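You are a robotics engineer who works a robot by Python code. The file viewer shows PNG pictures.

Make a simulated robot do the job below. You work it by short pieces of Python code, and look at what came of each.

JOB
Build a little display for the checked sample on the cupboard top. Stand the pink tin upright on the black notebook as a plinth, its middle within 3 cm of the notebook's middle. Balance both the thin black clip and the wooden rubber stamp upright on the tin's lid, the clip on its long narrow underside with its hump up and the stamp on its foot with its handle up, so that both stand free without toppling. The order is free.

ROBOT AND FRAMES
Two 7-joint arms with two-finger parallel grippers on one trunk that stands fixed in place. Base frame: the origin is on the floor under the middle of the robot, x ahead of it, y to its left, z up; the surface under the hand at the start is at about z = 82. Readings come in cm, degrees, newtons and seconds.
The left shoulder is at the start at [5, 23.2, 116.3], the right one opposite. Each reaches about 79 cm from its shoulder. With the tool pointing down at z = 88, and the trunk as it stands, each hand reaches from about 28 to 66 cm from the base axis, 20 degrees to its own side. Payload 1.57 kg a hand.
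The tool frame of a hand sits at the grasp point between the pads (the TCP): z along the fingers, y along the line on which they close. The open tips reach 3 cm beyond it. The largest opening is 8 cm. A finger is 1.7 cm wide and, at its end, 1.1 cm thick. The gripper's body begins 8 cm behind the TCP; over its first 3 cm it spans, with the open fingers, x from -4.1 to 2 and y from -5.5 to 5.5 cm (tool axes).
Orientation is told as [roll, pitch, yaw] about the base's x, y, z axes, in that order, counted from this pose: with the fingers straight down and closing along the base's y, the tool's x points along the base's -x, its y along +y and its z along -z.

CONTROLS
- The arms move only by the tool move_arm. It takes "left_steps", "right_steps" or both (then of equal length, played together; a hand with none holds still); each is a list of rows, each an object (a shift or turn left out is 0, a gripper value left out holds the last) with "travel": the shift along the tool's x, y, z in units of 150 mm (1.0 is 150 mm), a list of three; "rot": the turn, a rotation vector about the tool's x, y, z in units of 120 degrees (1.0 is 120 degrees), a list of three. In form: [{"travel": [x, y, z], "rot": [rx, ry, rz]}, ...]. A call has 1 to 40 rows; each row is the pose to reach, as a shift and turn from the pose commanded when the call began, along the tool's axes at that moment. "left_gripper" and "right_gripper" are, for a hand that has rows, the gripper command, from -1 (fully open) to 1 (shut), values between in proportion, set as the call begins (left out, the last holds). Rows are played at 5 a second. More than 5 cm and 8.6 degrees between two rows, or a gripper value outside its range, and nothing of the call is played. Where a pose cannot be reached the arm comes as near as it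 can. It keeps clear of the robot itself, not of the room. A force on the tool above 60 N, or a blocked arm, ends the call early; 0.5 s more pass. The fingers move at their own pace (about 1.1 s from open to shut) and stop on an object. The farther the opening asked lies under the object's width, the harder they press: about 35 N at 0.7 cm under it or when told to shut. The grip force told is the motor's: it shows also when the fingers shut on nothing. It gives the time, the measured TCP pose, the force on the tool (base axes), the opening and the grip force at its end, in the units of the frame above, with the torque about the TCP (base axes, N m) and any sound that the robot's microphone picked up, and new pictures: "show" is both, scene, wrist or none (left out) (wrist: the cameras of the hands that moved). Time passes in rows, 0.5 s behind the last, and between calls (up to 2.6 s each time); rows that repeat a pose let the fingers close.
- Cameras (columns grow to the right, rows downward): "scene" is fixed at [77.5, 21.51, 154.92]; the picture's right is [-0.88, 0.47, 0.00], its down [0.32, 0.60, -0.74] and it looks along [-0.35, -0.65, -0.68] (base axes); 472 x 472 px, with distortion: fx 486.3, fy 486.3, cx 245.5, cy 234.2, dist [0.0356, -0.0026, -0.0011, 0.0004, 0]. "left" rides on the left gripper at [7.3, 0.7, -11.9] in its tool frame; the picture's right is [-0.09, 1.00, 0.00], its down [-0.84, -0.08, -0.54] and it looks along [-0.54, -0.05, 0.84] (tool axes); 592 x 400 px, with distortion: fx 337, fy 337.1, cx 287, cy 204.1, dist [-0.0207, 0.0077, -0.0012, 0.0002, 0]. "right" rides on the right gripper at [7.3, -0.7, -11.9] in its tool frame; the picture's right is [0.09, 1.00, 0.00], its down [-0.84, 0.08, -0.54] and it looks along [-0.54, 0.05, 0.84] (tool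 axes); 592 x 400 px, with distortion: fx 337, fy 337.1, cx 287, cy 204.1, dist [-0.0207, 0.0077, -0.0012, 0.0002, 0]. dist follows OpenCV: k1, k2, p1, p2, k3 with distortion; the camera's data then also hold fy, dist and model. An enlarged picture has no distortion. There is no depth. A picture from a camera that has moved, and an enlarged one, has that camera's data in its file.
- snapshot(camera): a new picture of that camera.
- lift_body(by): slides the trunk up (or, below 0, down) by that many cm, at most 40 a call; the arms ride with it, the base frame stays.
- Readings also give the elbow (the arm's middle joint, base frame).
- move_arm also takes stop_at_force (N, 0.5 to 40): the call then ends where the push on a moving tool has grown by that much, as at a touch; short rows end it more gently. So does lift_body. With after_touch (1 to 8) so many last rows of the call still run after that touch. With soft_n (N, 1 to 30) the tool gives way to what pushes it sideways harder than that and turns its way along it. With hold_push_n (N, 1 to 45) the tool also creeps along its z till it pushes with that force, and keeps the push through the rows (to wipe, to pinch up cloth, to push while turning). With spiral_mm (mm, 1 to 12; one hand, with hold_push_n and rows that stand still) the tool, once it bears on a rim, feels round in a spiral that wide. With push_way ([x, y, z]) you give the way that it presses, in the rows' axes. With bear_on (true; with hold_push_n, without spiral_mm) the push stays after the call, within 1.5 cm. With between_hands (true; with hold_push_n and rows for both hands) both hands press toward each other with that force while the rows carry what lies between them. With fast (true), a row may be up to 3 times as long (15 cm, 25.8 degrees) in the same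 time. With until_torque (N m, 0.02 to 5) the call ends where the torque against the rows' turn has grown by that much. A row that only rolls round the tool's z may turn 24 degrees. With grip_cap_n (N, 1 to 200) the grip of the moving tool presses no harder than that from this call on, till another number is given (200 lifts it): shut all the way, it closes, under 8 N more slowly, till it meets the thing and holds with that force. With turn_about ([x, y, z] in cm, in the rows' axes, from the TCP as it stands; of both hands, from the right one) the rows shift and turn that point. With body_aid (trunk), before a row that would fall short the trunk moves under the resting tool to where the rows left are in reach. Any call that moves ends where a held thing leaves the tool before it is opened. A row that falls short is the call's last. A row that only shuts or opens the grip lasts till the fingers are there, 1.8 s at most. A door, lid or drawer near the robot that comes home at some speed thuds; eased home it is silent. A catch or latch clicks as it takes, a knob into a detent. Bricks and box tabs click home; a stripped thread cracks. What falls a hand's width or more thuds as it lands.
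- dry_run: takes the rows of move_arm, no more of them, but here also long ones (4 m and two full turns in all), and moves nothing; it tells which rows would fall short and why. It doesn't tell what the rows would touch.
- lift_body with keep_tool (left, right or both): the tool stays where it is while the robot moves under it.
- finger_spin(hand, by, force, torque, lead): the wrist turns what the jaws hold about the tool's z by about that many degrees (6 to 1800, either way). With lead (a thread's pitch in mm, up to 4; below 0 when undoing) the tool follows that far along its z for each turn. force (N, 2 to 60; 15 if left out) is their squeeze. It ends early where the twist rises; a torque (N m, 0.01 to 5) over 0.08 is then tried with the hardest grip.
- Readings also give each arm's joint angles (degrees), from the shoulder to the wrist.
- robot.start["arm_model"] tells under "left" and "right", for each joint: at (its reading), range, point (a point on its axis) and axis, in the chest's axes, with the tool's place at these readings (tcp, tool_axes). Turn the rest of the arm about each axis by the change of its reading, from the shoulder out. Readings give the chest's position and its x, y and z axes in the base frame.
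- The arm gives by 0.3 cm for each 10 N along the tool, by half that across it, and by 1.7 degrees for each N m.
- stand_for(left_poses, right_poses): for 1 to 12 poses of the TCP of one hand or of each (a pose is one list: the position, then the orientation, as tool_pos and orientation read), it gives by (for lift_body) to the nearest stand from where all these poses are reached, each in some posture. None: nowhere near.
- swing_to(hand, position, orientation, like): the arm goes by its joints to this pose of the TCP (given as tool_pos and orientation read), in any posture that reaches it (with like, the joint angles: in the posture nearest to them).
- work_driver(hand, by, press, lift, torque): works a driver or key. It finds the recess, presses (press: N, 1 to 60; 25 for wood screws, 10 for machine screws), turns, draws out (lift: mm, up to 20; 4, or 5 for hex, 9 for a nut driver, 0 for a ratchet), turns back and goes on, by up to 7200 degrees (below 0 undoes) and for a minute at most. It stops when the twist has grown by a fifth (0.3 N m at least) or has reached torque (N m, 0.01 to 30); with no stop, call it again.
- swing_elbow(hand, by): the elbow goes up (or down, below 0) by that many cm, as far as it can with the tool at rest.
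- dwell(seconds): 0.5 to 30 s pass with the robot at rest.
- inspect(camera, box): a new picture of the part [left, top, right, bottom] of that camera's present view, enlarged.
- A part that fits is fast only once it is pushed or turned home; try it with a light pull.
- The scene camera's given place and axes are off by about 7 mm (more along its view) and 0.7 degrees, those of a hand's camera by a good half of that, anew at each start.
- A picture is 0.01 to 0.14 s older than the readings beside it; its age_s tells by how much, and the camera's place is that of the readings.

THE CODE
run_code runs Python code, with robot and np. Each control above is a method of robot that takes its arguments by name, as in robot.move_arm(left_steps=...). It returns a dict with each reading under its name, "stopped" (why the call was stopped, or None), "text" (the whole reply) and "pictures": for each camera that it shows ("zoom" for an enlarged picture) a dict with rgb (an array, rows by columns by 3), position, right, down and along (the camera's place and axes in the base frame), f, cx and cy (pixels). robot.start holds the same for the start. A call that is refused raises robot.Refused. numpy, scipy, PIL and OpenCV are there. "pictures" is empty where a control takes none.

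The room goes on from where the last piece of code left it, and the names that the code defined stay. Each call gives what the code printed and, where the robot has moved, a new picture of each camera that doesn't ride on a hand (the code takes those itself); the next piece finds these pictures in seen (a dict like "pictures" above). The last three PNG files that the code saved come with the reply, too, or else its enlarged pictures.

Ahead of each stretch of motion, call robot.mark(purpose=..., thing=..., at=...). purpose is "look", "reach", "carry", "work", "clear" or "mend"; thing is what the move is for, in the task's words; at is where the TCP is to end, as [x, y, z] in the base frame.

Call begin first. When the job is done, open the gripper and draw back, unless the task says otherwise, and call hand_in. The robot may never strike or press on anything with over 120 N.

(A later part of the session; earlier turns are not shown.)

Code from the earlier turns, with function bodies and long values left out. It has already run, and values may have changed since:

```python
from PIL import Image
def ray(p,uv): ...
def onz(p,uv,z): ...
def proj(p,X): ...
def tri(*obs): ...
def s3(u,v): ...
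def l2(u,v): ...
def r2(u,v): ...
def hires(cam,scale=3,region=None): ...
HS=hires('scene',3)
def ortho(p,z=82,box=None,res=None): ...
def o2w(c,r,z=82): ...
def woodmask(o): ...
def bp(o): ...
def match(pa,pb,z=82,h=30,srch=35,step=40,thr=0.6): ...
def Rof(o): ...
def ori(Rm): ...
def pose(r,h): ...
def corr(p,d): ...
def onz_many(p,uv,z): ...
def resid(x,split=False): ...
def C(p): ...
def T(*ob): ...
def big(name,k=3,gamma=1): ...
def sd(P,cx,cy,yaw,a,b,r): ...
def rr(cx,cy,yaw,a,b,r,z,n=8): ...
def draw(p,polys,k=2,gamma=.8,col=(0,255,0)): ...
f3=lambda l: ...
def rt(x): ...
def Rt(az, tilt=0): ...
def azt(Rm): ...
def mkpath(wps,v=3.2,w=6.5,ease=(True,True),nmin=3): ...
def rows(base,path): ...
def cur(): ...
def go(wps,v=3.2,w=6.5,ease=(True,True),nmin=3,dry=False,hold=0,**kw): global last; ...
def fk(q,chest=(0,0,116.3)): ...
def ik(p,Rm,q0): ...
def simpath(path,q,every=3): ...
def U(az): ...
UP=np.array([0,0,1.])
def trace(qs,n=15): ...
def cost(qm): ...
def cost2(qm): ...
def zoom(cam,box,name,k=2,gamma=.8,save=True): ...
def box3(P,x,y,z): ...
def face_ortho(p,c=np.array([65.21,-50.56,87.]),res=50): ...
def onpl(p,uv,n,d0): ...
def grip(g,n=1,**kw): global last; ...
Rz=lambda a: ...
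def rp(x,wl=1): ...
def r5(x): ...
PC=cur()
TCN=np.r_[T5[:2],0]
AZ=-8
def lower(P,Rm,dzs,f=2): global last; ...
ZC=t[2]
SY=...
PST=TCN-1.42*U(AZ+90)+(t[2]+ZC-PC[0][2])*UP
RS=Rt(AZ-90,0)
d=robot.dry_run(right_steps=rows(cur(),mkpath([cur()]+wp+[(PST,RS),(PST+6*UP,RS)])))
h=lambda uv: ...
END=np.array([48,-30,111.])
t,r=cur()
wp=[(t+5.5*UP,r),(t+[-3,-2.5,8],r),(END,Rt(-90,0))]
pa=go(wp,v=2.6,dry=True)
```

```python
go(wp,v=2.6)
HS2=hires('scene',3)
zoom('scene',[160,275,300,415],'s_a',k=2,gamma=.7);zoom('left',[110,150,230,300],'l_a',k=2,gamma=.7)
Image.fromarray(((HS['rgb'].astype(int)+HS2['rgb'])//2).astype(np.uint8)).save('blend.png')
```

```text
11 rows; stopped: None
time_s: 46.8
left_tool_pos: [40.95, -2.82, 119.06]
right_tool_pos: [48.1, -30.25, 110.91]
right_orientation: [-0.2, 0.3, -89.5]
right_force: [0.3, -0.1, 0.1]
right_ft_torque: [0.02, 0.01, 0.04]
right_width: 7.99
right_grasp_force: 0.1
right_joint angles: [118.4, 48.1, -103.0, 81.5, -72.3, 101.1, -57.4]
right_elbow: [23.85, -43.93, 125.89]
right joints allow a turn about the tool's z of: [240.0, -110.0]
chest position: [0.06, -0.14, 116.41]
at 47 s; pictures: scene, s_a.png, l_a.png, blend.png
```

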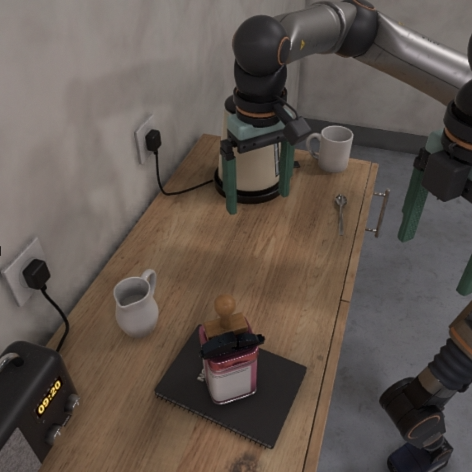

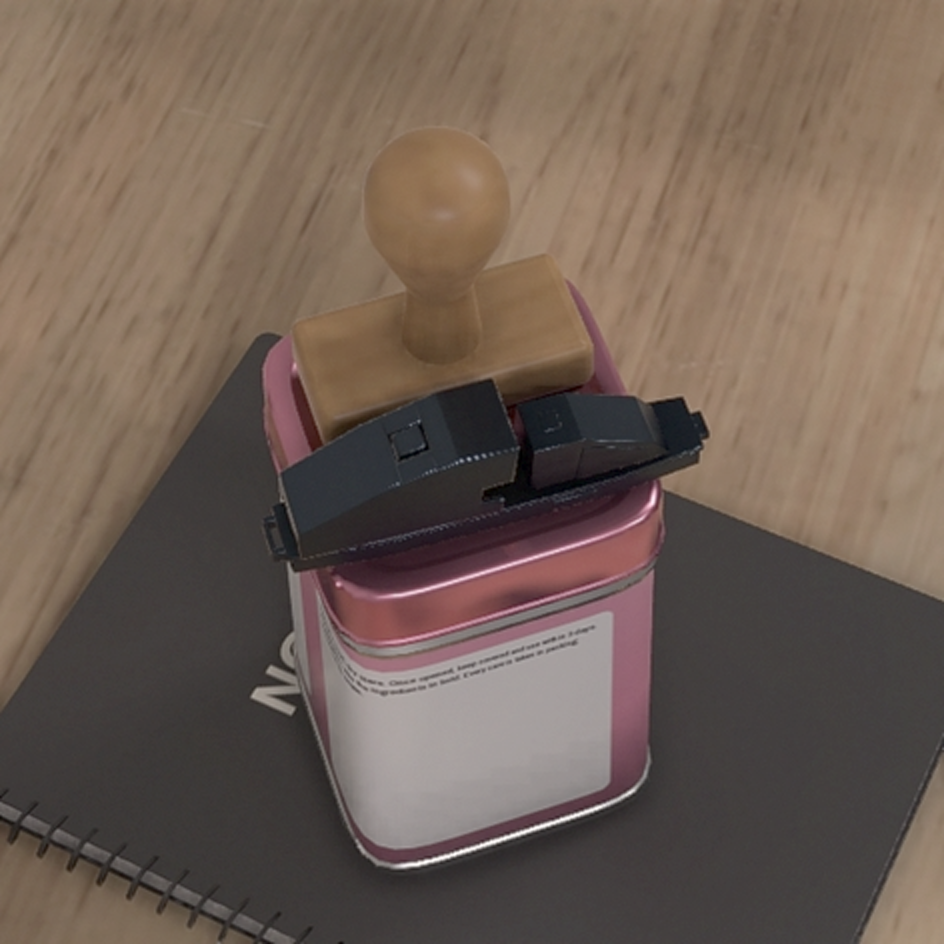

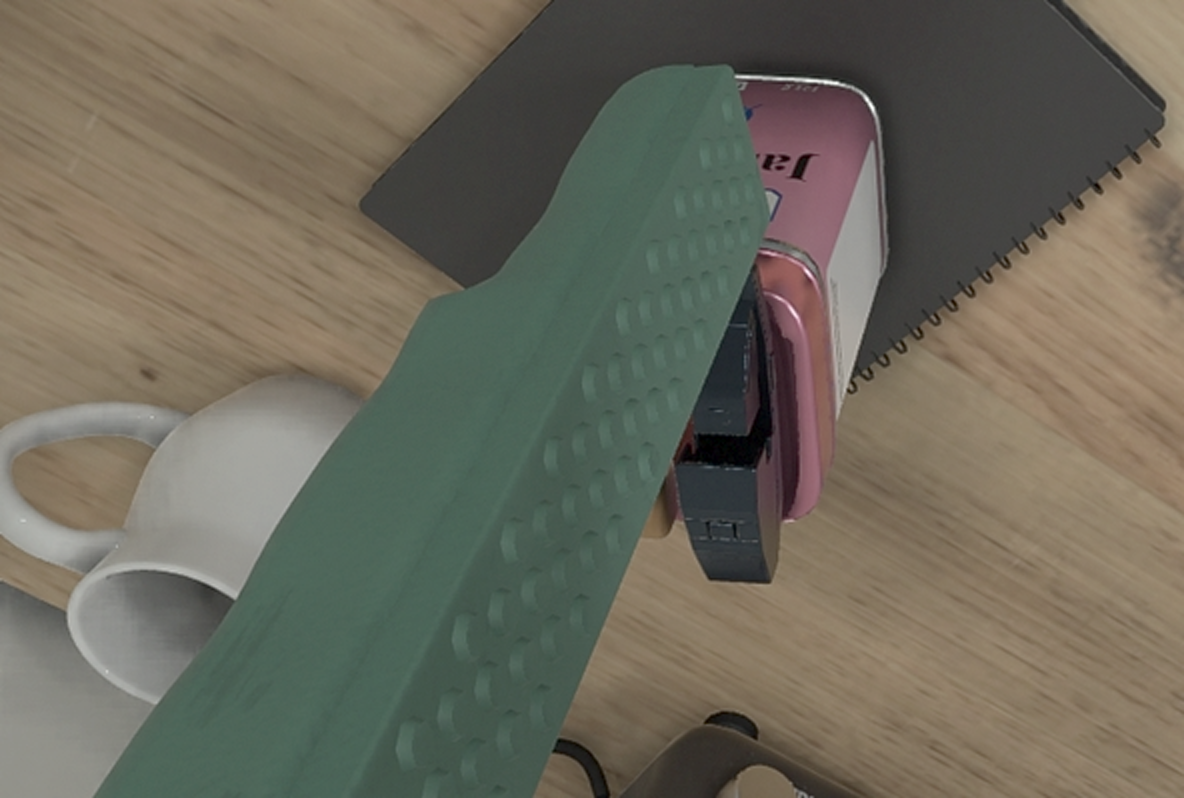

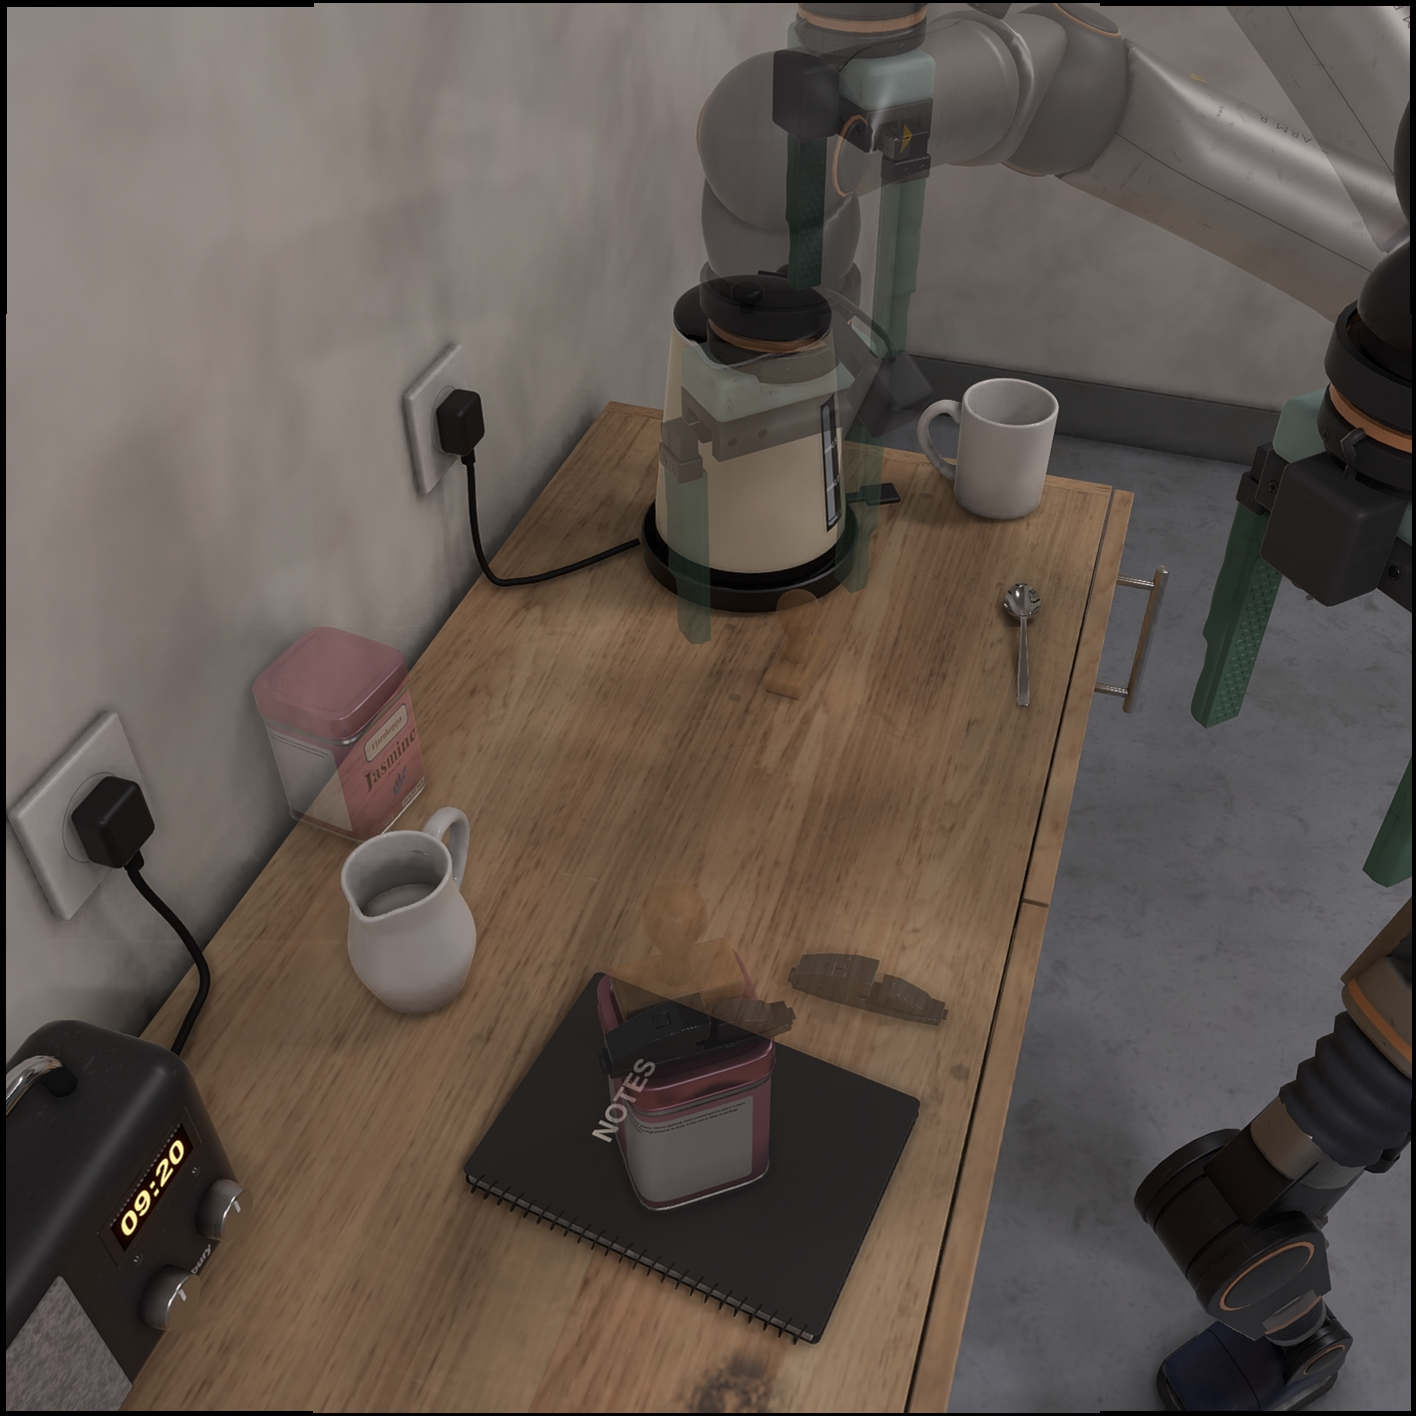

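Request:
hand_in()

```text
Handed in.
```

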